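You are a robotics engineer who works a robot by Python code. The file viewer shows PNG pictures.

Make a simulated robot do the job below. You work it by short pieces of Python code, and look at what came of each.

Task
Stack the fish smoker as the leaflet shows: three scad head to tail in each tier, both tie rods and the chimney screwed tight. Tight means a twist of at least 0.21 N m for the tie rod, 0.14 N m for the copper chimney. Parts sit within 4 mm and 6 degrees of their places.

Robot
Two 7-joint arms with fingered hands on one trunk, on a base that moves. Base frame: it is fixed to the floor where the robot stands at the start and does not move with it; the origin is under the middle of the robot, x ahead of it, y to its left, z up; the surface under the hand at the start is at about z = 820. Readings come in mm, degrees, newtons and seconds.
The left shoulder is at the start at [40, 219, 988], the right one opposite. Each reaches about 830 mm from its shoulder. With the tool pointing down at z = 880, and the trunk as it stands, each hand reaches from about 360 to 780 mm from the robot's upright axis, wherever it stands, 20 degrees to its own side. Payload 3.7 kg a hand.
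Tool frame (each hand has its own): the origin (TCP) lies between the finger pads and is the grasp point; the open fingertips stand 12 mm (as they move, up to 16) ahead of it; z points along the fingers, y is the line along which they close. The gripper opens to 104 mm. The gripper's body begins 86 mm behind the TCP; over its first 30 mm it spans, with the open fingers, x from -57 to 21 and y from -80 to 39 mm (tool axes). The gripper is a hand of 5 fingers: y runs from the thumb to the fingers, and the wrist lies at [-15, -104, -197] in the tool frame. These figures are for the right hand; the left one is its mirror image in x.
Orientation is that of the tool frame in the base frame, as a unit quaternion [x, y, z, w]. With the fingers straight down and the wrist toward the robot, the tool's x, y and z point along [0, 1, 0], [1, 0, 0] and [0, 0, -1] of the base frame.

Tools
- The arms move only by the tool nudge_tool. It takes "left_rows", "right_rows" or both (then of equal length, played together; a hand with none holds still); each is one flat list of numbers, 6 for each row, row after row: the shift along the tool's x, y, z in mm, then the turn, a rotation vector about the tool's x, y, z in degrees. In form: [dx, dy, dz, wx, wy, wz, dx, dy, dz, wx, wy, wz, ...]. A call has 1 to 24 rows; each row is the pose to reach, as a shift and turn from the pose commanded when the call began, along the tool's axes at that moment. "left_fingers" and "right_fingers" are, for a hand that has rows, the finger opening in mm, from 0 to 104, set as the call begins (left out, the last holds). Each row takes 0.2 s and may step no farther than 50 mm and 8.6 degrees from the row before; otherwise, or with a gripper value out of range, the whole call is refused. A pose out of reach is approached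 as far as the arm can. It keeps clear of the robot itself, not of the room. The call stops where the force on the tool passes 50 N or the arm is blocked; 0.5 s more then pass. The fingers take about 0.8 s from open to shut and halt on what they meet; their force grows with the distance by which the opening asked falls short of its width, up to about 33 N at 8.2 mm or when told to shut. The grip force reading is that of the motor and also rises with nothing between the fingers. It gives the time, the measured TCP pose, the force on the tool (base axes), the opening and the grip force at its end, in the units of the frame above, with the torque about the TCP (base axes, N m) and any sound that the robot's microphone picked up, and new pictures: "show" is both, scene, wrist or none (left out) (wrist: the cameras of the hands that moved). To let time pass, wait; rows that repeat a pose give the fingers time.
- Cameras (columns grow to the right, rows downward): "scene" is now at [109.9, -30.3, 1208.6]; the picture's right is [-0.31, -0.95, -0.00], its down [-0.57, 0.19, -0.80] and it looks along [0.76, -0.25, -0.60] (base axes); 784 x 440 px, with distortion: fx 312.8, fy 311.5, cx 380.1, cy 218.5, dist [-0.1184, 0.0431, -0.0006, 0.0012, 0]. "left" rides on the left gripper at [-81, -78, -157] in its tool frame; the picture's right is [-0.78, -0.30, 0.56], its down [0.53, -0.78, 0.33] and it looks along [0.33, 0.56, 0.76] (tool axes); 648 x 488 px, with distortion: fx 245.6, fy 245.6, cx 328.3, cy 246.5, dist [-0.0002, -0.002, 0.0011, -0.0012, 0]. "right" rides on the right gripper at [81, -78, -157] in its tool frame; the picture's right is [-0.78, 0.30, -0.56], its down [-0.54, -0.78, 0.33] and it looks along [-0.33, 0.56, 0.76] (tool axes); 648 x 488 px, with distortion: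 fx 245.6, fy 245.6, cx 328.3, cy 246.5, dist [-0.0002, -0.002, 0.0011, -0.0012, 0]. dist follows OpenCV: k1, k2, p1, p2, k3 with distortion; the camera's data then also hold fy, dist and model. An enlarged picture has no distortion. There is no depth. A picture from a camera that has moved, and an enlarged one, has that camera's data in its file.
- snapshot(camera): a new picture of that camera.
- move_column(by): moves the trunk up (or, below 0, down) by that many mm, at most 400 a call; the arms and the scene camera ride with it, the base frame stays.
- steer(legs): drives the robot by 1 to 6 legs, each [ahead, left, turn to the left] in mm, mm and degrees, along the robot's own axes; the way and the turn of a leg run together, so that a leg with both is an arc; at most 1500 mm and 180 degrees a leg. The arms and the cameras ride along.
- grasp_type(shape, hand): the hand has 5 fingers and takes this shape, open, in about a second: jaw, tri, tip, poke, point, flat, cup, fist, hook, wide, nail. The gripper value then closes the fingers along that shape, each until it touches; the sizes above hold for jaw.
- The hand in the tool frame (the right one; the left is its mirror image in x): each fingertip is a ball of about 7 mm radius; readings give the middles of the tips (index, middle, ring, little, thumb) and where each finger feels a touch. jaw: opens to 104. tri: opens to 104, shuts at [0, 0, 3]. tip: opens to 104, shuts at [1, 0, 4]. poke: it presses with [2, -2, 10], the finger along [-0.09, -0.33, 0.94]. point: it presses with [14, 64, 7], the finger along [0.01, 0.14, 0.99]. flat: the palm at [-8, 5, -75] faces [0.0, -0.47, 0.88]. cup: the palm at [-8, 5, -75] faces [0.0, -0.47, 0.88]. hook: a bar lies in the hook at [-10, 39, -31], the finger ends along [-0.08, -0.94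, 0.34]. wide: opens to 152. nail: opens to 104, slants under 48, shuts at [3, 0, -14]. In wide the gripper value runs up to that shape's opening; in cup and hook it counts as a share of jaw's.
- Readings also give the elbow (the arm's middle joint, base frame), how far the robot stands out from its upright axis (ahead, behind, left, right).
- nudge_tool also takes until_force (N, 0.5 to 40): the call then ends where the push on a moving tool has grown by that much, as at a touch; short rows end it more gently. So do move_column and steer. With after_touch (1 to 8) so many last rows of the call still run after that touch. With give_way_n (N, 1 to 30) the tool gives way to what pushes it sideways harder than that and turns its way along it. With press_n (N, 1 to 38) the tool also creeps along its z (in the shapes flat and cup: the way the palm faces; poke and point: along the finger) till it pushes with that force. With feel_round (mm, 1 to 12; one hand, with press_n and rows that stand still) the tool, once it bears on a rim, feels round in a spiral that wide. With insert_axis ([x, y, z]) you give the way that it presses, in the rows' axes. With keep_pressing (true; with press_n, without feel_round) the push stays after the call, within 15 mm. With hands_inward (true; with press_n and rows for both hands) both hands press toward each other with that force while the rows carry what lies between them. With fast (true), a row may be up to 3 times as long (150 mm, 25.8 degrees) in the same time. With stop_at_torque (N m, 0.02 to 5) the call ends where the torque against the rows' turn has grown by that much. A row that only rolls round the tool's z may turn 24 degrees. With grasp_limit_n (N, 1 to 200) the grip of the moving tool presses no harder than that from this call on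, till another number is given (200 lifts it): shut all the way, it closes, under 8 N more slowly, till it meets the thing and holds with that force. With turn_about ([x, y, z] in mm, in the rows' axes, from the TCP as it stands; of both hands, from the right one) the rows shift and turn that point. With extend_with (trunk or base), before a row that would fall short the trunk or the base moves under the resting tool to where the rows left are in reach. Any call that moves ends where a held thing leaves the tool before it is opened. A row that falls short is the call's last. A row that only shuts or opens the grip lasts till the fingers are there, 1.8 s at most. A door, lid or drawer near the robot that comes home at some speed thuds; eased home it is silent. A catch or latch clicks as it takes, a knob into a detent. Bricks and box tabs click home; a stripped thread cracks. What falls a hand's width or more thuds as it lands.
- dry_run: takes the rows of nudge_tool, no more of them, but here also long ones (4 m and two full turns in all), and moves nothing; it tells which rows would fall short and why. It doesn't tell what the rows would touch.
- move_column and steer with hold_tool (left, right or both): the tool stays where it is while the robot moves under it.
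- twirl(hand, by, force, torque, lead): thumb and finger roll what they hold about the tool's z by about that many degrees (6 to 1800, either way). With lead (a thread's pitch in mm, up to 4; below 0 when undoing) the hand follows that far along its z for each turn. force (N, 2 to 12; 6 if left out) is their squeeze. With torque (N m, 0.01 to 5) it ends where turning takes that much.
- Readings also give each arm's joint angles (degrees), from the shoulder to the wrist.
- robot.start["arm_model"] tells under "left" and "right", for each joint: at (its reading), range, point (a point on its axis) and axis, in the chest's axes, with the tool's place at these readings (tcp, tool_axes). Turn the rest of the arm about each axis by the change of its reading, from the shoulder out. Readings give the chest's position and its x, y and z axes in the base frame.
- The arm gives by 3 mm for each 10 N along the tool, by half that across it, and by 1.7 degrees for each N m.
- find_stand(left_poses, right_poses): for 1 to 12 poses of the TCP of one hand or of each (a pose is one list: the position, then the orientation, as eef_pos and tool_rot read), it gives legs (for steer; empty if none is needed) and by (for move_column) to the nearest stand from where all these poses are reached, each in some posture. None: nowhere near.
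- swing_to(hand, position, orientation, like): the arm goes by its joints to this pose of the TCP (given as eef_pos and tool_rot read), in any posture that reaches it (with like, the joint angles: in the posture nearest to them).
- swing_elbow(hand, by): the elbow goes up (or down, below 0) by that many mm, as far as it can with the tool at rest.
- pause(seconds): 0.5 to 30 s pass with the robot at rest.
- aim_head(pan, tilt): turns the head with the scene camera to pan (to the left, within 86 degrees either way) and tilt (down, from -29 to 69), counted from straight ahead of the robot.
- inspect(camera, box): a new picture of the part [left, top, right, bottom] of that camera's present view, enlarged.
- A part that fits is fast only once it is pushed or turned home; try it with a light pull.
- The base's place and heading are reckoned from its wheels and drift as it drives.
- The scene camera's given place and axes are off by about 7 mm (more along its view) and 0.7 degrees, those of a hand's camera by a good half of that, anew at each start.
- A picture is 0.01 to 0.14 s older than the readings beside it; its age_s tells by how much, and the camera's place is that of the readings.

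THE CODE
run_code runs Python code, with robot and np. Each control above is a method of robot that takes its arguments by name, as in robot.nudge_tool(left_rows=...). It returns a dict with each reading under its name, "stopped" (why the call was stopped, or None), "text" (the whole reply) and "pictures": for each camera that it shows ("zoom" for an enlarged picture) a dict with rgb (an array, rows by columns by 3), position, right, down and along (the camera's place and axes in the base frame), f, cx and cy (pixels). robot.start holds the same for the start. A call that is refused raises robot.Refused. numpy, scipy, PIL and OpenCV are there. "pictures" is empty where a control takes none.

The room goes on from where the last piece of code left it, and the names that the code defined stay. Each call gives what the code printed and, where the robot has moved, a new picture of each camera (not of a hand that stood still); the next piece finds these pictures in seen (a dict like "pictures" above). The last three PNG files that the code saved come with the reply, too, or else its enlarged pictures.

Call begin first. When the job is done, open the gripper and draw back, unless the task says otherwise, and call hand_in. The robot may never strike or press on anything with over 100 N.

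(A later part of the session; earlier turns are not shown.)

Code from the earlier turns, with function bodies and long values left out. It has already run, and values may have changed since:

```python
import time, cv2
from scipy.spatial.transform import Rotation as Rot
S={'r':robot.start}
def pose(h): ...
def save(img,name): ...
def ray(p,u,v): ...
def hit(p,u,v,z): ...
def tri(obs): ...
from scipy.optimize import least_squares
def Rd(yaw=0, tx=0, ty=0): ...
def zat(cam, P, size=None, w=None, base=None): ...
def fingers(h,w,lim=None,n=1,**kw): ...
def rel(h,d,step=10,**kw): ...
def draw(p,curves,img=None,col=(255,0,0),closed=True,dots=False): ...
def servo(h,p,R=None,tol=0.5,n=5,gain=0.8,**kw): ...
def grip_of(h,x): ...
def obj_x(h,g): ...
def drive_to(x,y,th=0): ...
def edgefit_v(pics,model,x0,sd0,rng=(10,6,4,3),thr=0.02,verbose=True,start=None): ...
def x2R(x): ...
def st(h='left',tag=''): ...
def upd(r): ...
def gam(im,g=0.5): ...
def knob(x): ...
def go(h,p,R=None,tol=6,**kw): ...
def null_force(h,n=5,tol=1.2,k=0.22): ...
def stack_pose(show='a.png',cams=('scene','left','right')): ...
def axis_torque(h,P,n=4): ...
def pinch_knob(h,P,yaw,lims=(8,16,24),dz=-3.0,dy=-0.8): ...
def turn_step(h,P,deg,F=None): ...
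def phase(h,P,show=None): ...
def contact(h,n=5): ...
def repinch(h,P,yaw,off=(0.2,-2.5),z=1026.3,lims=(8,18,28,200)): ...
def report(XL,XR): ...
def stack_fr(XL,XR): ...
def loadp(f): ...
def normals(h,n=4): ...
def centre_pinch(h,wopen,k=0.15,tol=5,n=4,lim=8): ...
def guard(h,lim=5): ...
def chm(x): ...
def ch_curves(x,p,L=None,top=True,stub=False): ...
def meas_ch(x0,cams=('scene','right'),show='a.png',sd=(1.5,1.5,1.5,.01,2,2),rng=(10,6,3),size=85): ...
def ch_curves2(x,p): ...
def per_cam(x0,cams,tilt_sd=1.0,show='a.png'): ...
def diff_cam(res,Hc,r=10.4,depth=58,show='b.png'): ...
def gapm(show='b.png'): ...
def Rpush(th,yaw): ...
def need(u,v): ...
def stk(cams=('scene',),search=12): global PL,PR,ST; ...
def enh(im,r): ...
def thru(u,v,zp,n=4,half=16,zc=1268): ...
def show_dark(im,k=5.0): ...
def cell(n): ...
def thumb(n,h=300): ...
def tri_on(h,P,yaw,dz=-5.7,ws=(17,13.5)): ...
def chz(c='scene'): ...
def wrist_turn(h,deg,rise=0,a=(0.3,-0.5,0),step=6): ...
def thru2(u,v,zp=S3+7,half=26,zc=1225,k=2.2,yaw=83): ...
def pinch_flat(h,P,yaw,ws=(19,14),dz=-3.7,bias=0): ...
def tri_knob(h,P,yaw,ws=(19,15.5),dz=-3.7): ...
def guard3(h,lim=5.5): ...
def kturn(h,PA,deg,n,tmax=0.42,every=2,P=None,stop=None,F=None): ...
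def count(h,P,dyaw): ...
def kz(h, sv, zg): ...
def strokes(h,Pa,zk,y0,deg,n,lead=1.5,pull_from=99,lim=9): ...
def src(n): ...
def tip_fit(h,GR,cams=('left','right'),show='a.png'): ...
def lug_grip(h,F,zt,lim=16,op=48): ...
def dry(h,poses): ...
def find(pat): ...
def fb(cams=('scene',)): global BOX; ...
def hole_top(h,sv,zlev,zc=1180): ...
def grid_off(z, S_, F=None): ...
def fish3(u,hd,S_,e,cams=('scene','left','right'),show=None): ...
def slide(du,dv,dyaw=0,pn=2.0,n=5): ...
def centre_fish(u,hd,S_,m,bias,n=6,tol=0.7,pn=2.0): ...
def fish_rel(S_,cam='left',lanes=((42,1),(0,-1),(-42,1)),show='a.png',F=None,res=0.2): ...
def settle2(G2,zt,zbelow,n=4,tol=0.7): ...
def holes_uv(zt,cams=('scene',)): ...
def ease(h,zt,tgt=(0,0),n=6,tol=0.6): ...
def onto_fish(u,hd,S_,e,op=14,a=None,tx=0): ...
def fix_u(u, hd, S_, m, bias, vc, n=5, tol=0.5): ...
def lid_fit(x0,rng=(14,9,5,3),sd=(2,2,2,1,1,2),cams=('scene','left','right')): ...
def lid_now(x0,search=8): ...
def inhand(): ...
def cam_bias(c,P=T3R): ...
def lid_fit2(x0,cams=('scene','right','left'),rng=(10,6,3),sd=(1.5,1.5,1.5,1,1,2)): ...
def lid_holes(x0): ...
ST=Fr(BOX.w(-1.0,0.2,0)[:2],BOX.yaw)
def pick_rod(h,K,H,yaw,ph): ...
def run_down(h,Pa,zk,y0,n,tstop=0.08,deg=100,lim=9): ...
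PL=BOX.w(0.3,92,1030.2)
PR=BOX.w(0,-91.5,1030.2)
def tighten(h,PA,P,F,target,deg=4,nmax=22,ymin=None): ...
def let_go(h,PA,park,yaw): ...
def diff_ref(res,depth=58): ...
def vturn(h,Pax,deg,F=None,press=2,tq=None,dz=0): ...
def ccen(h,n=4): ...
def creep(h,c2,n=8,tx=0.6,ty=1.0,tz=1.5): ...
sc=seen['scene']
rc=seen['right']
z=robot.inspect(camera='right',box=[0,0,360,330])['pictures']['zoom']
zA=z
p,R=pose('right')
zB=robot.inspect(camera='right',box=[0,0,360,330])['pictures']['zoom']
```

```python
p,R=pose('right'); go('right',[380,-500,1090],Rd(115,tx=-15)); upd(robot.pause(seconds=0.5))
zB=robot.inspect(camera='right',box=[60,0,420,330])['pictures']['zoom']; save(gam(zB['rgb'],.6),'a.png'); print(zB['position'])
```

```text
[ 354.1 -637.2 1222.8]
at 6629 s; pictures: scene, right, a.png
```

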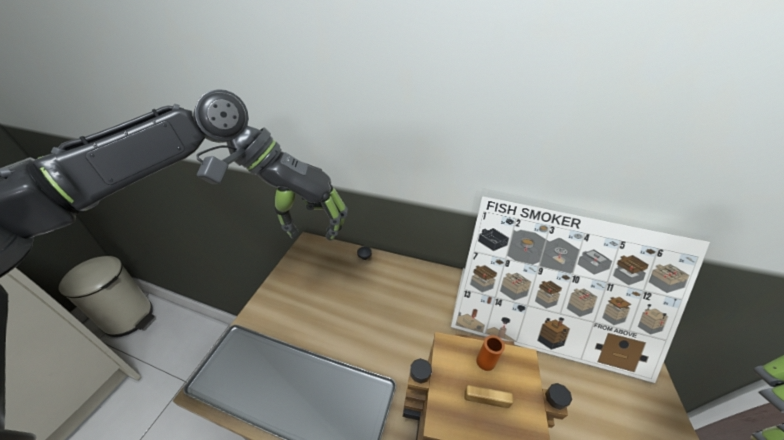

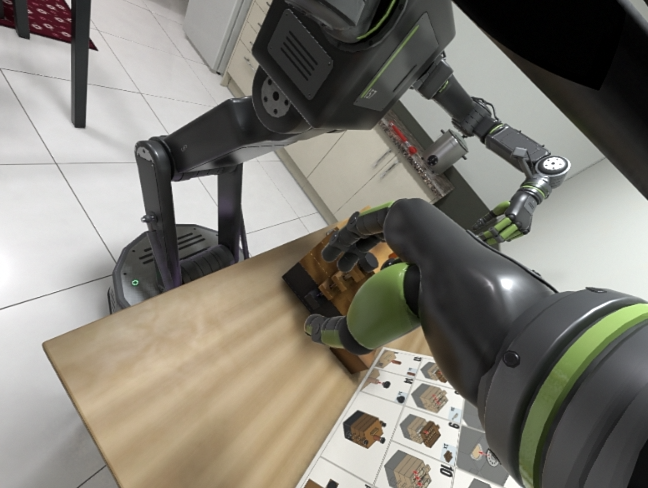

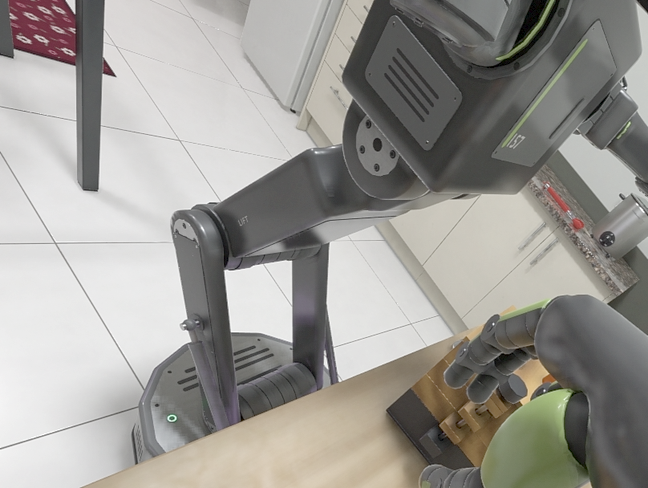

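```python
print('corner',tri([(zA,277,97),(zB,434,192)]))
print('hip',tri([(zA,150,15),(zB,378,146)]))
print('knee',tri([(zA,70,215),(zB,226,266)]))
print(S['r']['chest position'])
go('right',[380,-480,1110],Rd(90))
```

```text
corner (array([ 196.5 , -264.67, 1075.63]), [0.45, 0.45])
hip (array([ 110.45, -256.64, 1056.62]), [1.85, 1.85])
knee (array([ -50.47, -238.07,  679.82]), [2.25, 2.25])
[99.5, -133.5, 1233.1]
right at [ 382.5 -481.1 1108.7] err [ 2.5 -1.1 -1.3] ang 0.36 q [110.1, 95.3, -94.3, 116.1, -50.3, 89.5, 115.8] F [0.4, 0.2, 0.4]
at 6630 s; pictures: scene, right
```

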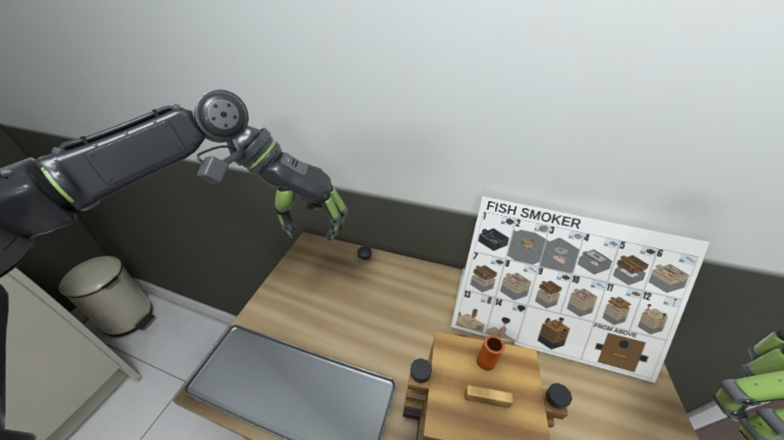

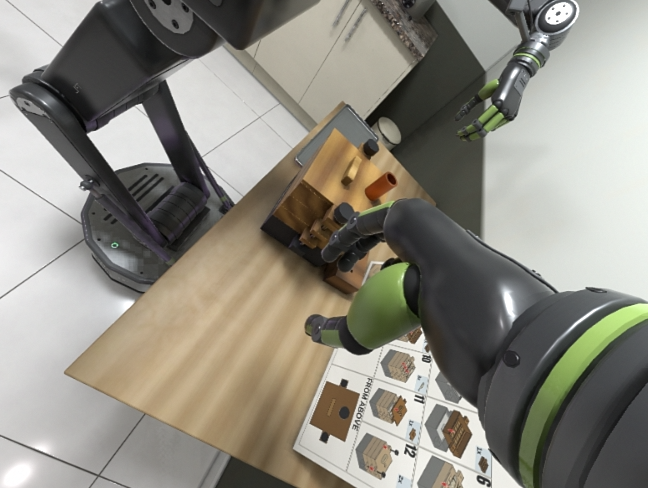

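```python
z=robot.inspect(camera='scene',box=[100,200,400,370])['pictures']['zoom']; save(gam(z['rgb'],.6),'a.png'); zW=z
r=drive_to(165,-120); print(r['left_eef_pos'],r['right_eef_pos'],r['chest position'])
r=upd(robot.move_column(by=-130,until_force=15)); print(r['stopped'],r['left_eef_pos'],r['right_eef_pos'],r['chest position'])
upd(robot.aim_head(pan=12,tilt=32))
```

```text
base [164.2, -113.8, -0.0] None
[644.0, 97.0, 1099.5] [452.2, -458.9, 1107.6] [167.5, -113.8, 1234.8]
None [641.2, 96.1, 969.0] [451.6, -460.0, 979.0] [163.4, -113.9, 1106.1]
at 6642 s; pictures: scene, right, left, a.png
```

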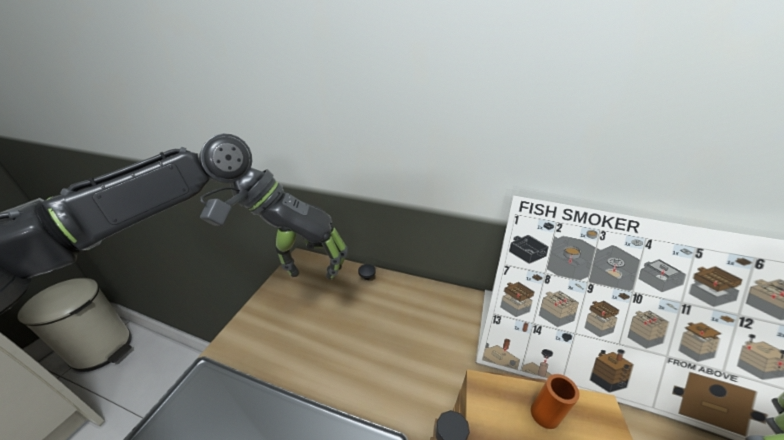

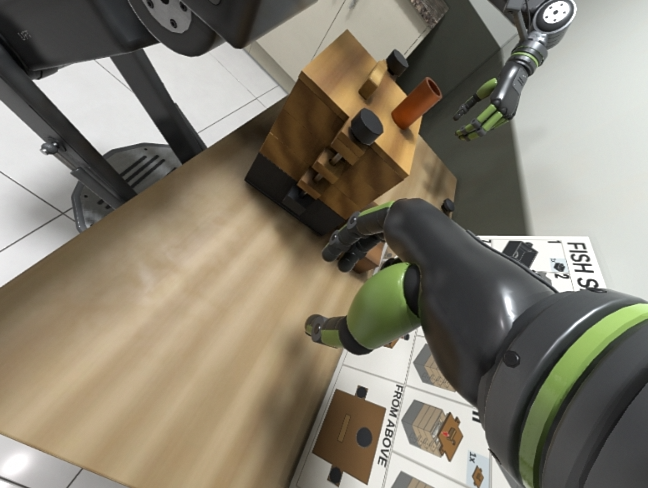

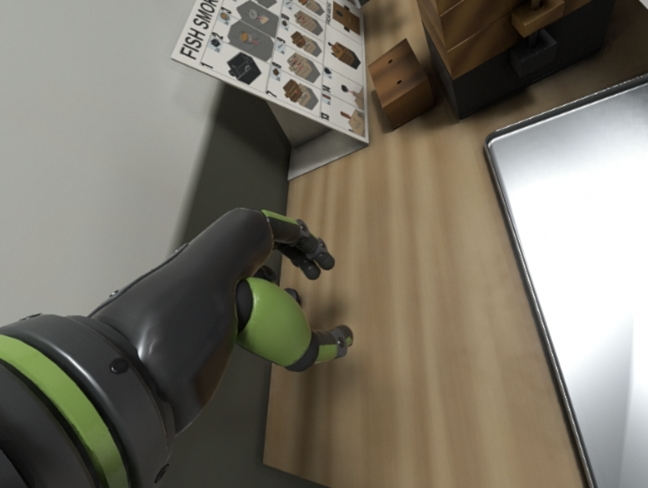

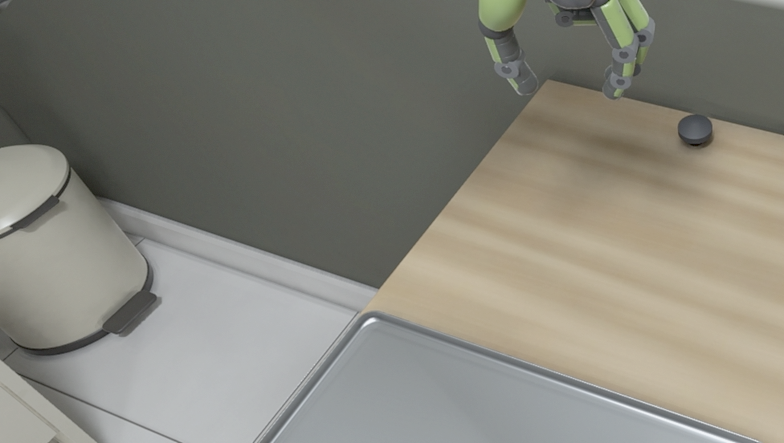

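```python
a=hit(zW,143,238,0); b=hit(zW,358,312,0); print(a,b,'wall x at y=54:',a[0]+(b[0]-a[0])*(54-a[1])/(b[1]-a[1]))
sc=seen['scene']; CAP=hit(sc,367,270,846); print(CAP)
zc=zat('scene',CAP-[0,0,10],35); save(gam(zc['rgb'],.5),'a.png')
for yw in (-10,-25,-40,-55):
    print(yw,end=' '); dry('left',[([720,80,950],Rd((yw-75)/2)),(CAP+[0,0,60],Rd(yw)),(CAP+[0,0,-8],Rd(yw))])
```

```text
[1025.42 1487.28    0.  ] [950.2 868.6   0. ] wall x at y=54: 851.1730865394711
[811.42  51.08 846.  ]
-10 every row is in reach
left 
-25 every row is in reach
left 
-40 every row is in reach
left 
-55 every row is in reach
left
at 6642 s; pictures: scene, a.png
```

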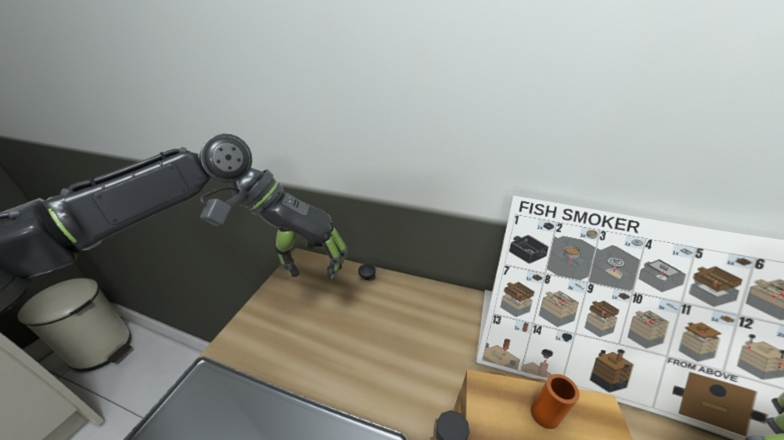

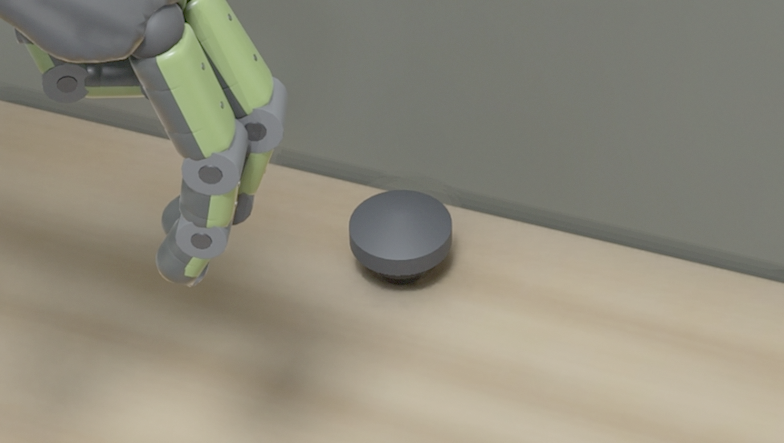

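```python
def Rlean(th,yaw=-97): return Rd(yaw)*Rot.from_rotvec([0,np.radians(th),0])
print(Rlean(25).apply([0,0,1]))
dry('left',[([660,90,930],Rlean(20,-88)),([720,62,875],Rlean(45)),(CAP+[-25,3,40],Rlean(25)),(CAP+[0,0,0],Rlean(25))])
upd(robot.grasp_type(shape='tip',hand='left')); fingers('left',60,lim=200)
go('left',[660,90,930],Rlean(20,-88),until_force=5); go('left',[720,62,875],Rlean(45),until_force=5); upd(robot.pause(seconds=0.5))
zl=zat('left',CAP-[0,0,10],35); save(gam(zl['rgb'],.5),'a.png'); print(zl['position'],S['r']['left_joint angles'])
```

```text
[ 0.42 -0.05 -0.91]
every row is in reach
left 
left w 60.4 gf 0.1 F [0.1, -0.4, 0.0] p [641.0, 100.3, 972.8] tips [[0.0, 36.9, 4.1], [9.3, -3.8, -47.3], [25.3, -7.1, -56.1], [37.2, -7.5, -61.5], [-0.5, -37.5, 3.2]] [] None
left at [661.9  89.  927.2] err [ 1.9 -1.  -2.8] ang 0.31 q [87.0, 60.7, -83.8, 103.0, 106.4, -55.8, -57.4] F [-0.6, 0.8, 0.0]
left at [718.5  61.6 878.2] err [-1.5 -0.4  3.2] ang 0.20 q [76.2, 59.0, -85.4, 102.4, 99.0, -30.3, -80.3] F [-0.2, -0.1, 1.4]
[554.55 160.09 932.17] [76.1, 59.0, -85.4, 102.4, 99.0, -30.3, -80.3]
at 6652 s; pictures: scene, left, a.png
```

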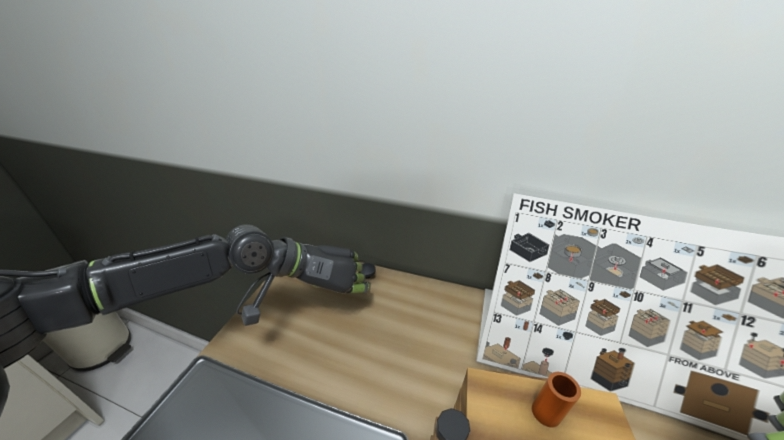

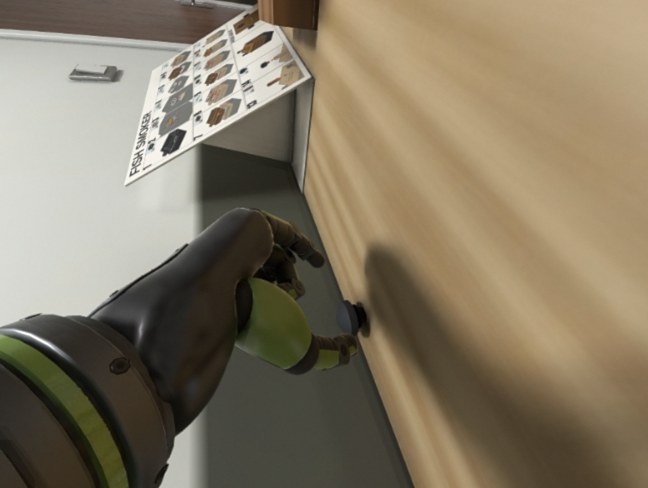

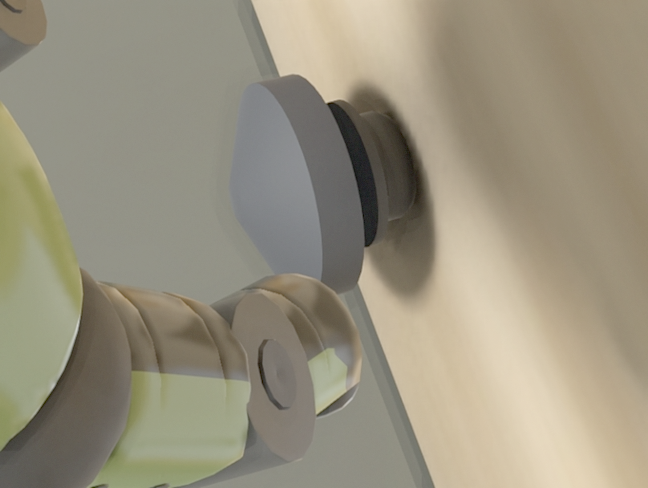

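```python
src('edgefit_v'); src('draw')
# silhouette points by hand for a first guess
Xa,e=tri([(zc,400,226),(zl,292,182)]); print('hood top-rim centre',Xa,e)
def arc(c,r,z,p,a1=-1.2,a2=1.2,n=16,far=False):
    d=np.array(p['position'])-c; a0=np.arctan2(d[1],d[0])+(np.pi if far else 0); a=a0+np.linspace(a1,a2,n)
    return np.c_[c[0]+r*np.cos(a),c[1]+r*np.sin(a),np.full(n,z)]
def capc(x,p):
    c=np.array(x[:3]); R_,h=x[3],x[4]
    return [arc(c,R_,c[2],p,-2,2,28),arc(c,R_,c[2]-h,p,-1.4,1.4,24)]
x=edgefit_v([zc,zl],capc,np.r_[Xa,20,8],(3,3,3,1,2),rng=(14,8,4),thr=0.004); print(x); CAPX=x
G=lambda z:dict(z,rgb=gam(z['rgb'],.5))
def prof(z,c):
    return [arc(c,r,zz,z,-1.57,1.57,20) for r,zz in ((10,822),(10,830),(14,830),(14,833))]
save(np.hstack([draw(G(z),capc(x,z)+prof(z,x[:3]),closed=False)[:440] for z in (zc,zl)]),'a.png')
```

```text
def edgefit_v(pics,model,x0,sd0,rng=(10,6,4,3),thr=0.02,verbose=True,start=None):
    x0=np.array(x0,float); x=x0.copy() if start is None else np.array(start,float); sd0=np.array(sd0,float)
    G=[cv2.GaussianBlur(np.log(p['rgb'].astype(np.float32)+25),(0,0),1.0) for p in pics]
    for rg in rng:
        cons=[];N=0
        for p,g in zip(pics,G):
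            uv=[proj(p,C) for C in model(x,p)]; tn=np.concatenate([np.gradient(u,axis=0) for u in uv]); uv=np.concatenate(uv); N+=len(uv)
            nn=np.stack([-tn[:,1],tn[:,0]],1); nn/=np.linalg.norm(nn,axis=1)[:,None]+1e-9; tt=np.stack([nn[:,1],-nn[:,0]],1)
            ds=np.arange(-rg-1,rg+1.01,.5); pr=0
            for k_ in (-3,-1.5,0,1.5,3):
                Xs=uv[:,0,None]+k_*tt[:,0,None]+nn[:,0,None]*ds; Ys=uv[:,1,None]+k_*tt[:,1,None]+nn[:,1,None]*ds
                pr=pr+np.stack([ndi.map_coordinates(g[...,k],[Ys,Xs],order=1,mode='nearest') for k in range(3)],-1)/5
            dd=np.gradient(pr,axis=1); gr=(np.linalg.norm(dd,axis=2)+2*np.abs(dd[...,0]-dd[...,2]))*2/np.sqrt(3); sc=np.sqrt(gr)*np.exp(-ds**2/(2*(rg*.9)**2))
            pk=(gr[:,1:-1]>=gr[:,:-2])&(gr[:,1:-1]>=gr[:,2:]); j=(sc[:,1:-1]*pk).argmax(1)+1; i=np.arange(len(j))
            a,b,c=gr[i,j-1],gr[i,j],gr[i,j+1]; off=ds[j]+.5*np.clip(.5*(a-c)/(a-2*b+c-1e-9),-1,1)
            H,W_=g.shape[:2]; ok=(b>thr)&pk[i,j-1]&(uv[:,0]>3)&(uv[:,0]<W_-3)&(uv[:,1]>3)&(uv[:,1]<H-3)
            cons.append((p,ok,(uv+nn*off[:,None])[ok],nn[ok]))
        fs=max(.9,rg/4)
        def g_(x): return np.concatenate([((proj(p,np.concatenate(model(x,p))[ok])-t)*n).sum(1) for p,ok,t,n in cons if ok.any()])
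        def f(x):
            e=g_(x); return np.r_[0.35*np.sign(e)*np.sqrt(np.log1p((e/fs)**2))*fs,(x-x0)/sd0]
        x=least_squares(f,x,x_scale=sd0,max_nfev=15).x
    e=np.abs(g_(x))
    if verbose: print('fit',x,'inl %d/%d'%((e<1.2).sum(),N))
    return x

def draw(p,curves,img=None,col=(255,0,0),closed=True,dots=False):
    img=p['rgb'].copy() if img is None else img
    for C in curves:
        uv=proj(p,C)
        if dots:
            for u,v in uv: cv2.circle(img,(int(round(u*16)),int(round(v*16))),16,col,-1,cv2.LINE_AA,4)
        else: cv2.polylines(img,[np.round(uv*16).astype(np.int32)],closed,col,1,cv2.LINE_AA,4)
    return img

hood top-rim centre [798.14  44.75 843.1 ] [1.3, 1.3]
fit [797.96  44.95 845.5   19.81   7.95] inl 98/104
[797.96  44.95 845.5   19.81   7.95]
at 6652 s; pictures: a.png
```

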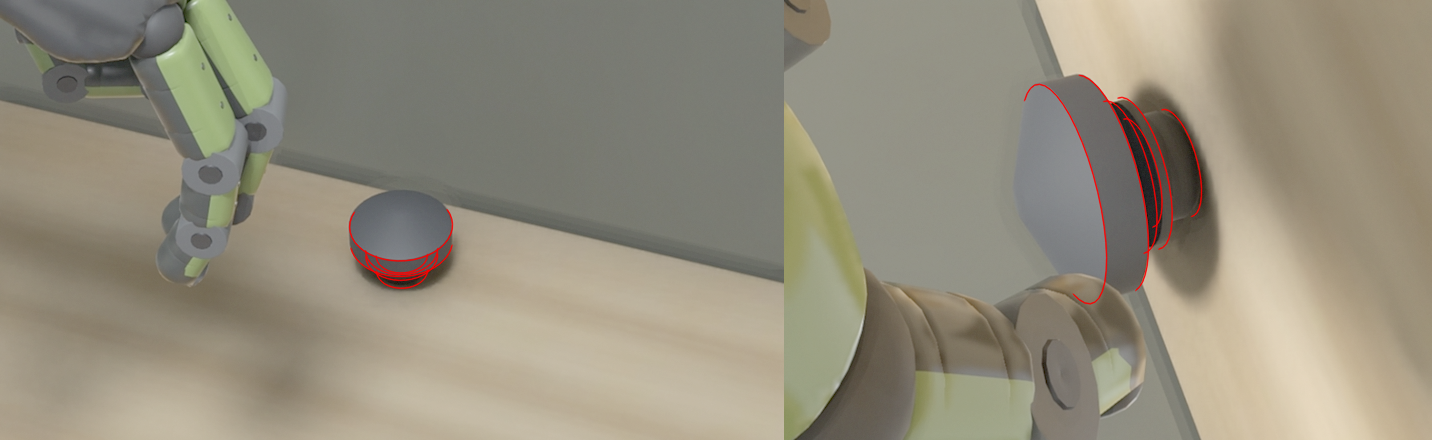

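```python
sc=seen['scene']; lc=seen['left']
def edge_col(p,u,v0,v1):
    g=p['rgb'][v0:v1,u-1:u+2].astype(float).mean((1,2)); m=(g[:3].mean()+g[-3:].mean())/2; i=np.where((g[:-1]-m)*(g[1:]-m)<=0)[0][0]; return v0+i+(m-g[i])/(g[i+1]-g[i])
def edge_row(p,v,u0,u1):
    g=p['rgb'][v-1:v+2,u0:u1].astype(float).mean((0,2)); m=(g[:3].mean()+g[-3:].mean())/2; i=np.where((g[:-1]-m)*(g[1:]-m)<=0)[0][0]; return u0+i+(m-g[i])/(g[i+1]-g[i])
O=[(sc,u,edge_col(sc,u,int(135+u*0.172)-14,int(135+u*0.172)+14)) for u in (60,160,260,360,460)]+[(lc,edge_row(lc,v,185,222),v) for v in (160,185,210,440,470)]
print([(round(o[1],1),round(o[2],1)) for o in O])
def fw(q):
    out=[]
    for p,u,v in O:
        o,d=ray(p,u,v); a=np.array([q[0],45,q[2]]); t=np.array([np.sin(q[1]),np.cos(q[1]),0]); n=np.cross(d,t); out.append((a-o)@n/np.linalg.norm(n))
    return out
s=least_squares(fw,[870,0.12,950],x_scale=[10,.02,10]); print(s.x,np.degrees(s.x[1]),np.round(s.fun,1))
print('table back edge',hit(lc,303,195,822),hit(lc,410,485,822))
```

```text
[(60, np.float64(145.6)), (160, np.float64(162.5)), (260, np.float64(179.1)), (360, np.float64(195.8)), (460, np.float64(213.3)), (np.float64(196.6), 160), (np.float64(196.3), 185), (np.float64(197.7), 210), (np.float64(198.0), 440), (np.float64(198.2), 470)]
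[ 862.12    0.14 1006.48] 7.835036272912695 [ 0.1  0.2 -0.  -0.4  0.  -0.8 -1.2  0.9  0.5  0.6]
table back edge [ 828.31 -232.99  822.  ] [873.79 190.1  822.  ]
at 6652 s; pictures: none, as the robot has not moved
```

```python
RK=Rlean(12); CK=CAPX[:3].copy()
go('left',[745,55,905],Rlean(25),until_force=4)
upd(robot.grasp_type(shape='tri',hand='left')); fingers('left',58,lim=200)
go('left',CK+[-8,1,32],RK,step=8,until_force=3); upd(robot.pause(seconds=0.5))
def cap_curves(x,p,spig=False):
    # x: centre of the hood's upper rim, yaw, rx, ry
    R=x2R(x); c=np.array(x[:3]); d=R.inv().apply(np.array(p['position'])-c); a0=np.arctan2(d[1],d[0]); el=np.degrees(np.arctan2(d[2],np.hypot(d[0],d[1])))
    def A(r,z,w,n):
        a=a0+np.linspace(-w,w,n); return np.c_[r*np.cos(a),r*np.sin(a),np.full(n,z)]
    out=[A(19.85,0,3.1 if el>32 else 1.9,36),A(19.85,-8,1.4,24)]
    if el<27: out+=[A(10,-23.5,1.3,14),A(14,-15.5,1.3,14)]
    return [R.apply(C)+c for C in out]
def meas_cap(x0,cams=('scene','left'),sd=(2,2,1.5,.01,.01,.01),rng=(16,10,5,3),size=45,show='a.png'):
    x0=np.array(x0,float); zs=[zat(k,x0[:3]-[0,0,8],size) for k in cams]; zs=[z for z in zs if z is not None]
    x=edgefit_v(zs,cap_curves,x0,sd,rng=rng,thr=0.004)
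    if show: save(np.hstack([cv2.resize(draw(G(z),cap_curves(x,z),closed=False),None,fx=400/z['rgb'].shape[0],fy=400/z['rgb'].shape[0],interpolation=cv2.INTER_AREA) for z in zs]),show)
    return x
x=meas_cap(np.r_[CK,0,0,0]); x1=meas_cap(np.r_[CK,0,0,0],cams=('left',),sd=(2,2,.3,.01,.01,.01),show='b.png'); print(S['r']['left_joint angles'])
```

```text
left w 57.4 gf 0.0 F [-0.9, 0.4, 0.0] p [744.7, 54.2, 904.6] tips [[-8.3, 36.0, 3.8], [8.8, 35.4, 3.8], [24.9, -6.8, -54.7], [37.2, -7.5, -61.5], [0.9, -35.9, 2.8]] [] None
fit [798.16  45.46 845.48  -0.    -0.    -0.  ] inl 119/120
fit [798.1   45.51 845.54   0.    -0.    -0.  ] inl 59/60
[84.2, 26.7, -81.9, 46.2, 118.0, -73.7, -87.3]
at 6660 s; pictures: scene, left, a.png, b.png
```

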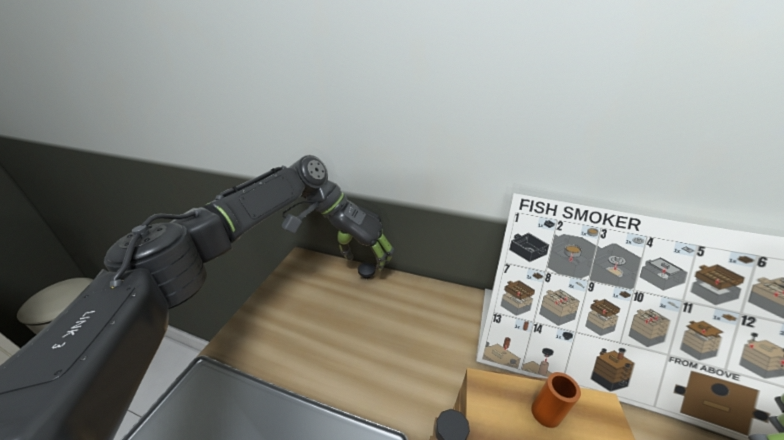

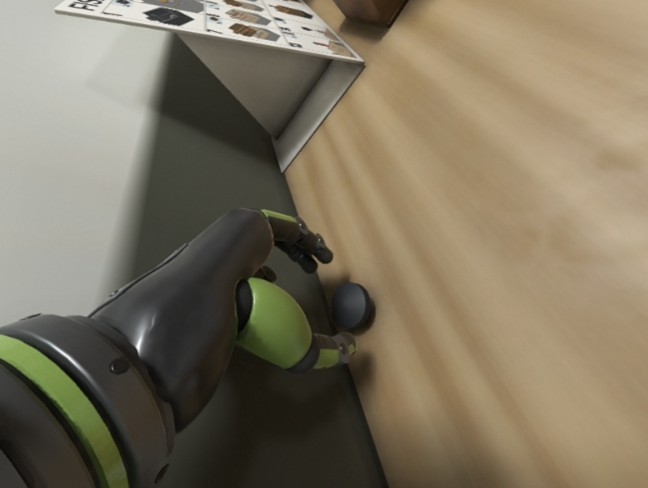

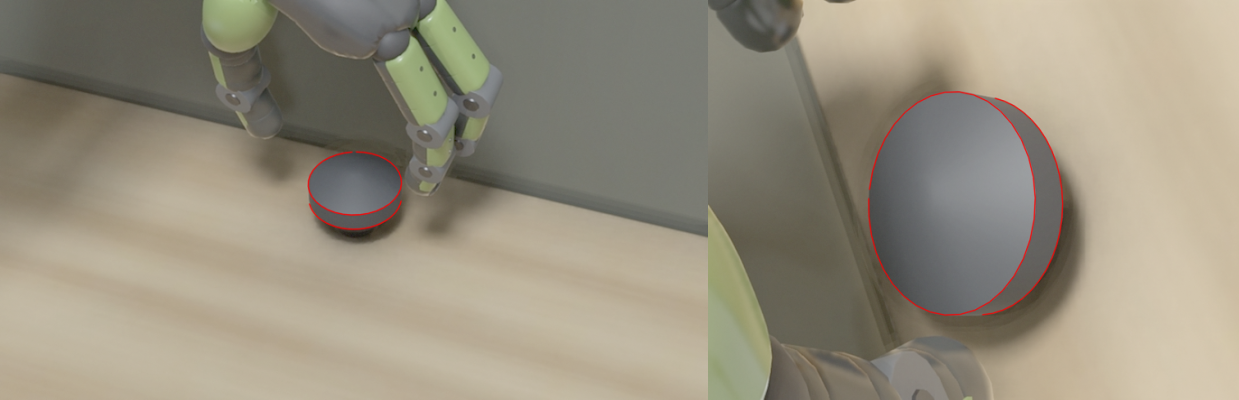

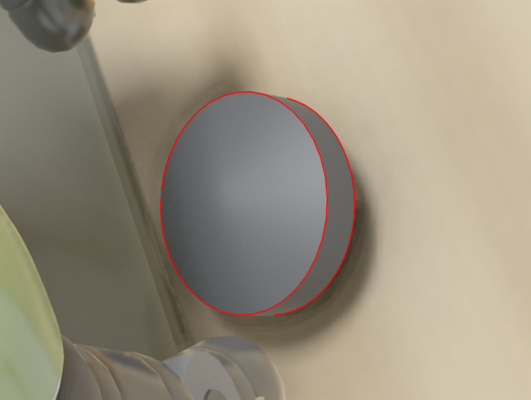

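```python
CK=x[:3].copy(); M=CK-[0,0,4]
c=M-RK.apply([0,1.2,3.6])
go('left',c+[-1,0,14],RK,step=4,until_force=2); servo('left',c+[0,0,10],RK,tol=1,n=3,until_force=2)
go('left',c+[0,0,1],RK,step=2,until_force=2); servo('left',c,RK,tol=0.6,n=5,until_force=2); upd(robot.pause(seconds=0.5))
x=meas_cap(np.r_[CK,0,0,0],sd=(2,2,1,.01,.01,.01),rng=(10,5,3),size=55); p,R_=pose('left'); print('rim middle in tool',R_.inv().apply(x[:3]-[0,0,4]-p)); st('left')
```

```text
left servo n=2 err [-1.56 -0.14  1.2 ] ang 0.38
left servo n=4 err [ 0.14 -0.04 -0.1 ] ang 0.20
fit [798.47  45.4  845.32  -0.     0.     0.  ] inl 90/120
rim middle in tool [0.   1.29 3.98]
 t=6668.6 p [797.8, 46.8, 845.2] w 57.6 gf 0.0 F [-0.25, 0.37, 0.08] tips [[-8.3, 36.0, 3.8], [8.8, 35.4, 3.8], [0.2, -36.6, 3.0]] touch None
at 6669 s; pictures: scene, left, a.png
```

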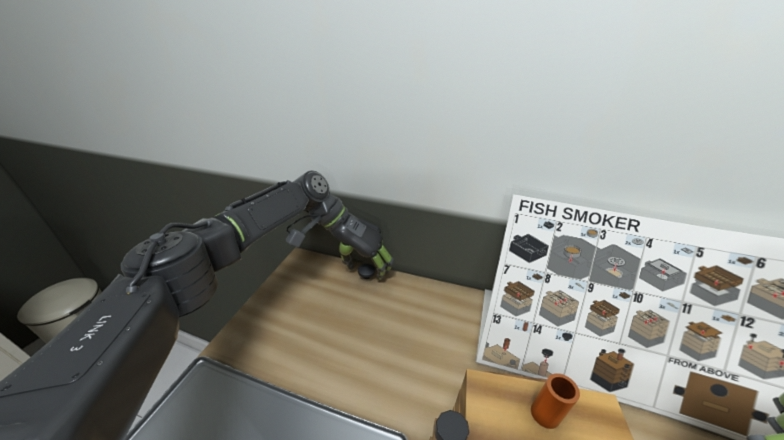

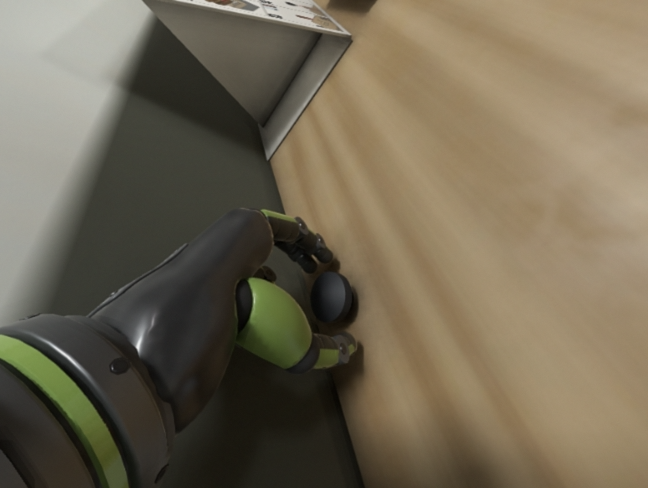

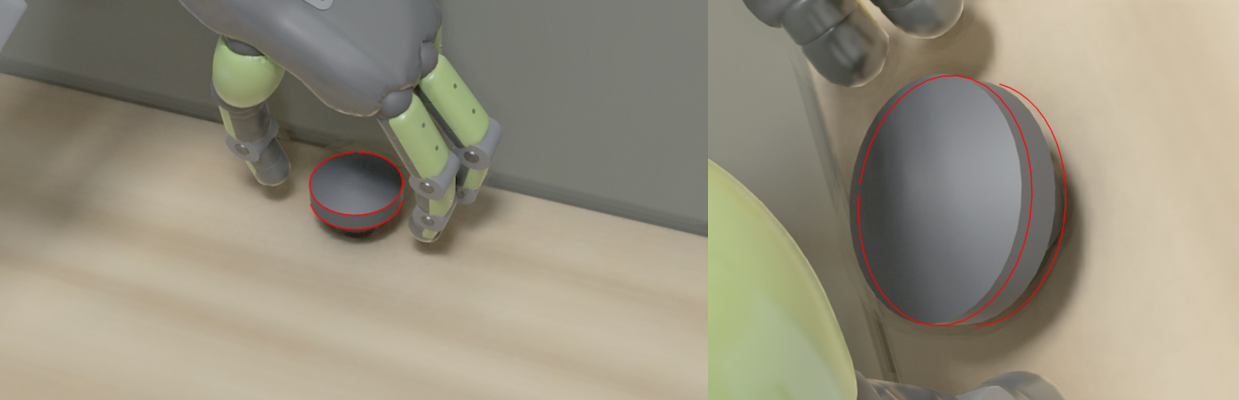

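```python
x=meas_cap(np.r_[CK+[1,0,1],0,0,0],cams=('left',),sd=(2,2,2,.01,.01,.01),rng=(20,10,5,3)); p,R_=pose('left'); print('rim middle in tool',R_.inv().apply(x[:3]-[0,0,4]-p))
```

```text
fit [799.59  44.27 845.95   0.     0.     0.  ] inl 59/60
rim middle in tool [1.36 2.28 3.63]
at 6669 s; pictures: a.png
```

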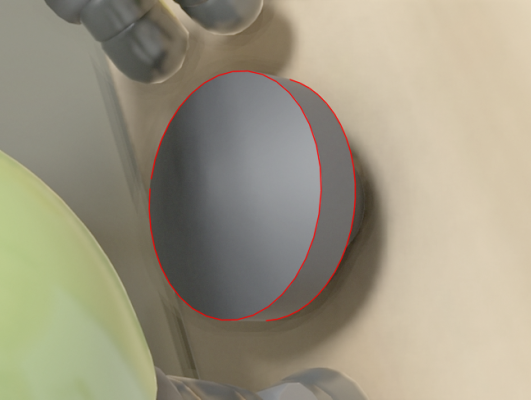

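```python
p,R_=pose('left'); creep('left',p+R_.apply([1.2,0.8,0]),tx=.5,ty=.7,tz=.8); upd(robot.pause(seconds=0.5))
x=meas_cap(x,cams=('left',),sd=(2,2,2,.01,.01,.01),rng=(20,10,5,3),show=None); p,R_=pose('left'); e=R_.inv().apply(x[:3]-[0,0,4]-p); print('rim middle in tool',e)
if abs(e[0])<1.3 and abs(e[2]-3.6)<1.3:
    fingers('left',47,lim=200); fingers('left',0,lim=4,n=5); st('left'); ccen('left',3)
    x=meas_cap(x,cams=('left','scene'),sd=(2,2,1,.01,4,4),rng=(20,10,5,3))
```

```text
creep 1 [ 0.4 -0.3 -0.8]
fit [798.43  43.49 846.    -0.     0.     0.  ] inl 59/60
rim middle in tool [-0.51  1.8   2.66]
left w 46.3 gf 0.1 F [0.6, -0.1, -1.1] p [798.7, 45.4, 844.7] tips [[-8.6, 31.1, 4.3], [8.6, 29.9, 4.3], [24.7, -7.1, -56.2], [37.2, -7.5, -61.5], [0.2, -30.2, 2.8]] [] None
left w 32.3 gf 4.0 F [-0.2, 0.1, 0.0] p [798.4, 45.2, 844.7] tips [[-8.4, 23.1, 4.7], [9.3, 22.8, 3.6], [25.0, -7.3, -61.9], [36.1, -7.0, -67.0], [-0.1, -25.4, 2.8]] ['left_touch: [[-7.6, 17.1, 4.9], [6.9, 18.0, 4.0], -, -, [-0.5, -19.9, 3.0]]'] None
 t=6672.4 p [798.4, 45.2, 844.7] w 32.3 gf 4.0 F [0.13, -0.25, 0.13] tips [[-8.4, 23.1, 4.7], [9.3, 22.8, 3.6], [-0.1, -25.4, 2.8]] touch [[-7.6, 17.1, 4.9], [6.9, 18.0, 4.0], [-0.5, -19.9, 3.0]] 
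  touches [[-6.8, 17.9], [6.9, 17.9], [0.0, -19.7]] centre [ 0.1 -0.3] r 19.4 F [1.3, 0.3, 0.3] gf 3.8 w 32.3
fit [798.53  45.06 846.35   0.    -0.08  -0.03] inl 75/120
at 6673 s; pictures: scene, left, a.png
```

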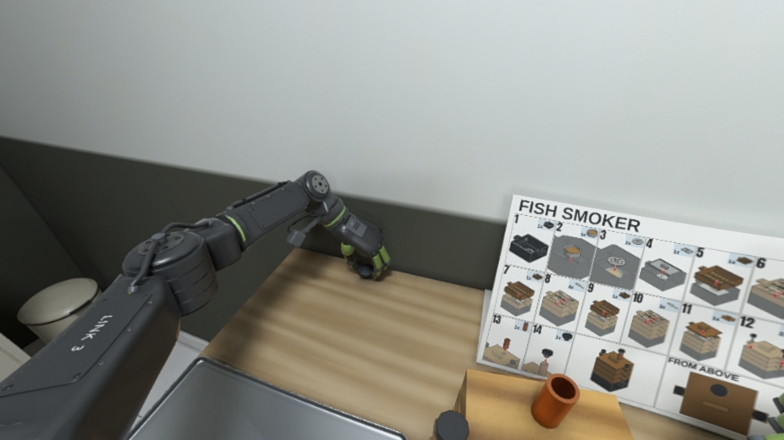

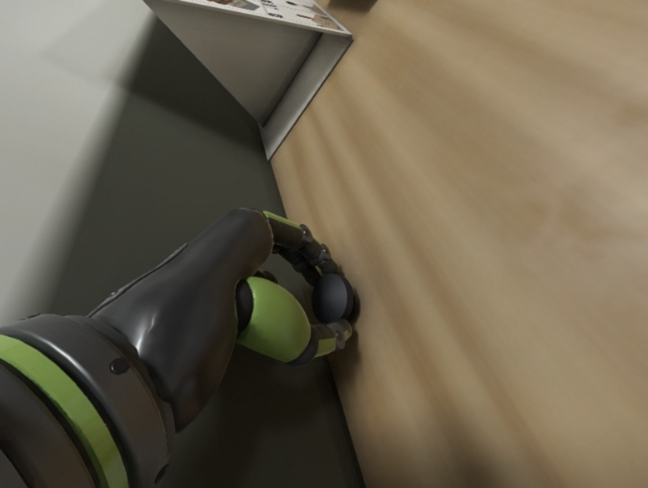

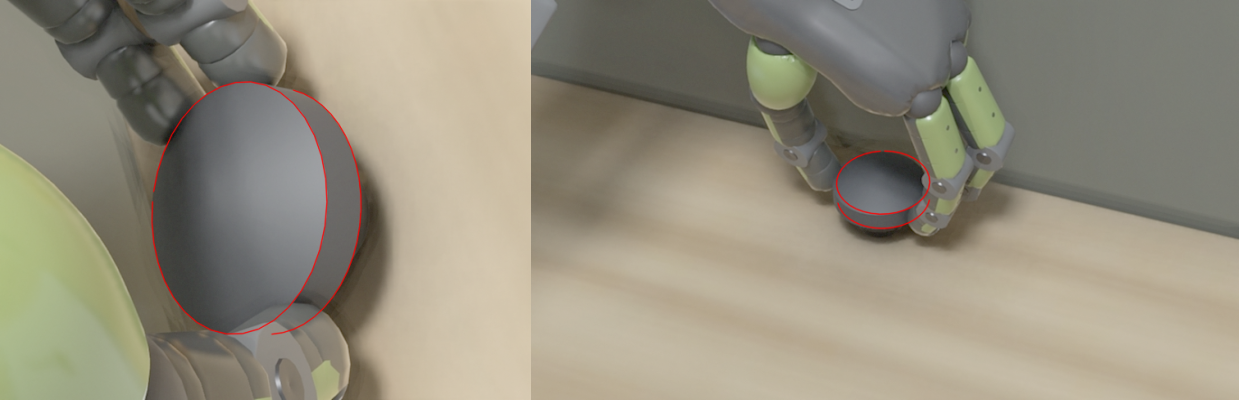

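```python
fingers('left',46,lim=200); p,R_=pose('left'); creep('left',p+[0,0,1.3],tx=.7,ty=.8,tz=.5); upd(robot.pause(seconds=0.5))
x=meas_cap(np.r_[x[:3],0,0,0],cams=('left',),sd=(2,2,2,.01,.01,.01),rng=(20,10,5,3),show=None); p,R_=pose('left'); e=R_.inv().apply(x[:3]-[0,0,4]-p); print('rim middle in tool',e)
if abs(e[0])<1.5 and 2.8<e[2]<5:
    fingers('left',0,lim=4,n=5); ccen('left',2); w0=S['r']['left_gripper_width']
    upd(robot.nudge_tool(left_rows=[0.]*6*4,left_fingers=float(w0-2.8),grasp_limit_n=200)); st('left'); ccen('left',3)
    x=meas_cap(x,cams=('left',),sd=(2,2,2,.01,4,4),rng=(20,10,5,3)); p,R_=pose('left'); print('rim middle in tool',R_.inv().apply(x[:3]-[0,0,4]-p))
```

```text
left w 45.4 gf 0.0 F [-0.1, 0.4, -0.9] p [798.5, 45.2, 844.7] tips [[-9.7, 31.5, 3.7], [8.2, 30.3, 3.7], [24.6, -7.2, -56.8], [36.7, -7.1, -64.2], [0.2, -31.7, 2.6]] [] None
creep 7 [-1.  -1.6 -0.2]
fit [800.25  45.53 845.87  -0.     0.     0.  ] inl 59/60
rim middle in tool [-0.02 -1.96  4.01]
left w 31.7 gf 4.2 F [-0.1, 0.1, -1.0] p [799.2, 43.7, 845.8] tips [[-8.1, 22.7, 5.3], [8.9, 22.9, 4.5], [25.4, -5.9, -62.4], [37.3, -7.3, -67.0], [-0.8, -26.5, 3.6]] ['left_touch: [[-6.7, 19.4, 5.4], [6.7, 18.1, 2.8], -, -, [-0.1, -19.8, 3.0]]'] None
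  touches [[-6.0, 19.0], [7.3, 17.6], [-0.2, -19.8]] centre [-1.2 -0.1] r 19.7 F [-0.3, -0.9, 0.5] gf 4.7 w 31.7
 t=6684.4 p [799.2, 43.7, 845.7] w 31.8 gf 12.3 F [0.04, 0.0, -0.05] tips [[-9.2, 22.7, 3.5], [8.9, 22.9, 4.5], [1.2, -26.3, 2.1]] touch [[-6.5, 17.5, 4.3], [6.7, 17.7, 3.8], [-0.3, -20.0, 3.2]] 
  touches [[-7.2, 17.8], [7.1, 17.6], [-0.2, -20.1]] centre [-0.3 -0.5] r 19.6 F [-0.1, 0.2, 0.5] gf 9.0 w 31.1
fit [800.02  44.67 846.22  -0.     0.22  -2.35] inl 50/60
rim middle in tool [-0.05 -1.07  3.55]
at 6686 s; pictures: scene, a.png
```

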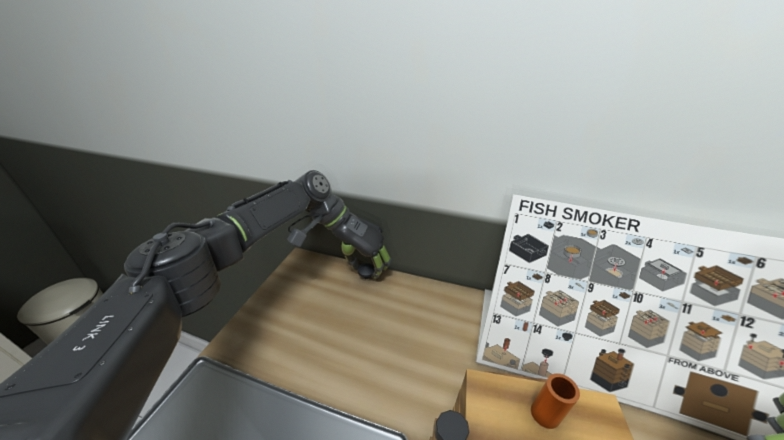

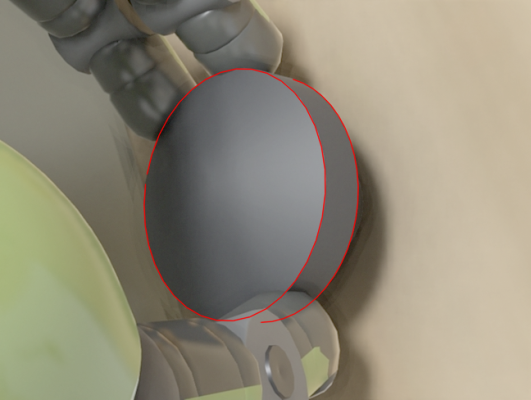

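```python
GK=grip_of('left',x)
rel('left',[-2,0,8],step=2); rel('left',[-70,5,4],step=10,until_force=4); upd(robot.pause(seconds=0.5))
def capin(show=None,cams=('left',)):
    global GK
    x=meas_cap(obj_x('left',GK),cams=cams,sd=(2,2,2,.01,4,4),rng=(16,8,4,3),show=show); GK=grip_of('left',x); p,R_=pose('left')
    print('  rim middle in tool',R_.inv().apply(x[:3]+x2R(x).apply([0,0,-4])-p),'axis in tool',np.degrees(R_.inv().apply(x2R(x).apply([0,0,1]))[:2]),'lean',np.degrees(x2R(x).apply([0,0,1])[:2]),'gf',S['r']['left_finger_force']); return x
x=capin()
for k in range(3):
    upd(robot.pause(seconds=4)); x=capin('a.png' if k==2 else None)
```

```text
fit [727.27  50.63 858.55   0.     0.49  -2.05] inl 51/60
  rim middle in tool [ 0.07 -1.3   4.25] axis in tool [10.06  0.91] lean [-2.05 -0.49] gf 8.7
fit [727.35  50.42 858.51   0.     0.46  -2.14] inl 51/60
  rim middle in tool [ 0.14 -1.2   4.41] axis in tool [9.96 0.9 ] lean [-2.14 -0.46] gf 9.2
fit [727.39  50.37 858.43   0.     0.43  -2.16] inl 48/60
  rim middle in tool [ 0.17 -1.16  4.5 ] axis in tool [9.94 0.86] lean [-2.16 -0.43] gf 8.9
fit [727.21  50.42 858.75  -0.     0.51  -4.62] inl 51/60
  rim middle in tool [ 0.23 -1.21  4.17] axis in tool [7.53 1.25] lean [-4.62 -0.51] gf 10.3
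at 6704 s; pictures: scene, left, a.png
```

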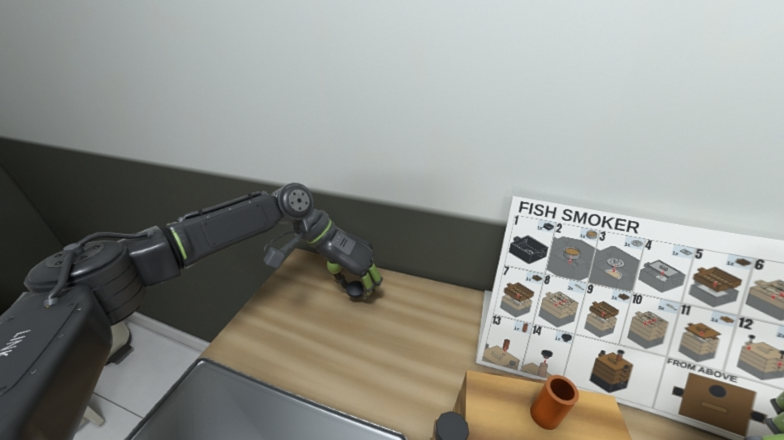

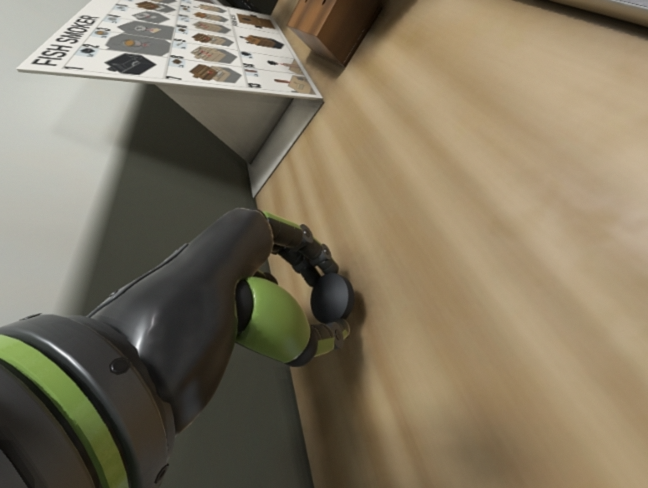

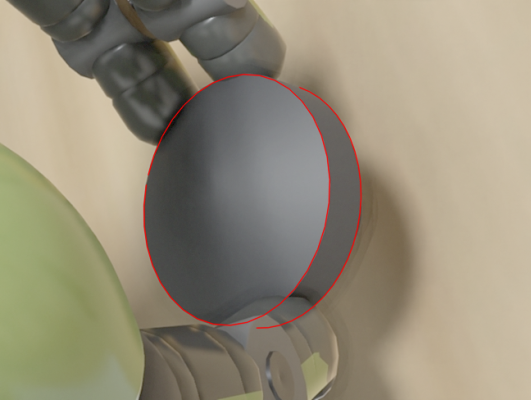

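```python
rel('left',[0,10,18],step=6)
r=drive_to(-10,-185); print(r['left_eef_pos'],r['right_eef_pos'],r['chest position'])
x=capin()
r=upd(robot.move_column(by=float(min(130,S['r']['trunk travel left (down, up)'][1]-4)),hold_tool='left')); print(r['stopped'],r['left_eef_pos'],r['right_eef_pos'],r['chest position'],r['left_joint angles'])
upd(robot.aim_head(pan=-6,tilt=42)); x=capin('a.png')
PL0,PR0=PL.copy(),PR.copy(); stk(search=14); print(ST)
```

```text
left at [727.6  61.9 874.8] err [ 1.3  2.5 -2. ] ang 0.00 q [82.5, 41.8, -83.8, 72.9, 116.5, -66.1, -77.6] F [-0.6, -0.1, 0.8]
base [-10.9, -183.8, -0.3] None
[553.1, -11.7, 875.1] [276.1, -529.9, 979.2] [-9.4, -182.0, 1107.0]
fit [554.34 -10.29 875.81  -0.23  -0.06  -4.88] inl 49/60
  rim middle in tool [ 0.67 -1.6   3.5 ] axis in tool [7.34 0.69] lean [-4.87  0.08] gf 12.1
None [553.0, -10.3, 875.0] [277.5, -530.5, 1100.9] [-7.8, -183.2, 1231.1] [70.1, 37.6, -85.1, 64.8, 115.9, -57.3, -88.8]
fit [554.21 -10.14 875.34  -0.23  -0.25  -4.81] inl 50/60
  rim middle in tool [-0.26  0.7   3.27] axis in tool [7.38 0.48] lean [-4.8   0.27] gf 9.7
centre [   2.48   -4.4  1030.2 ] shift [ 3.73 -3.95] rot 4.16 dist 183.4
Fr(412.79,-223.76,yaw -1.31)
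at 6712 s; pictures: scene, right, left, a.png
```

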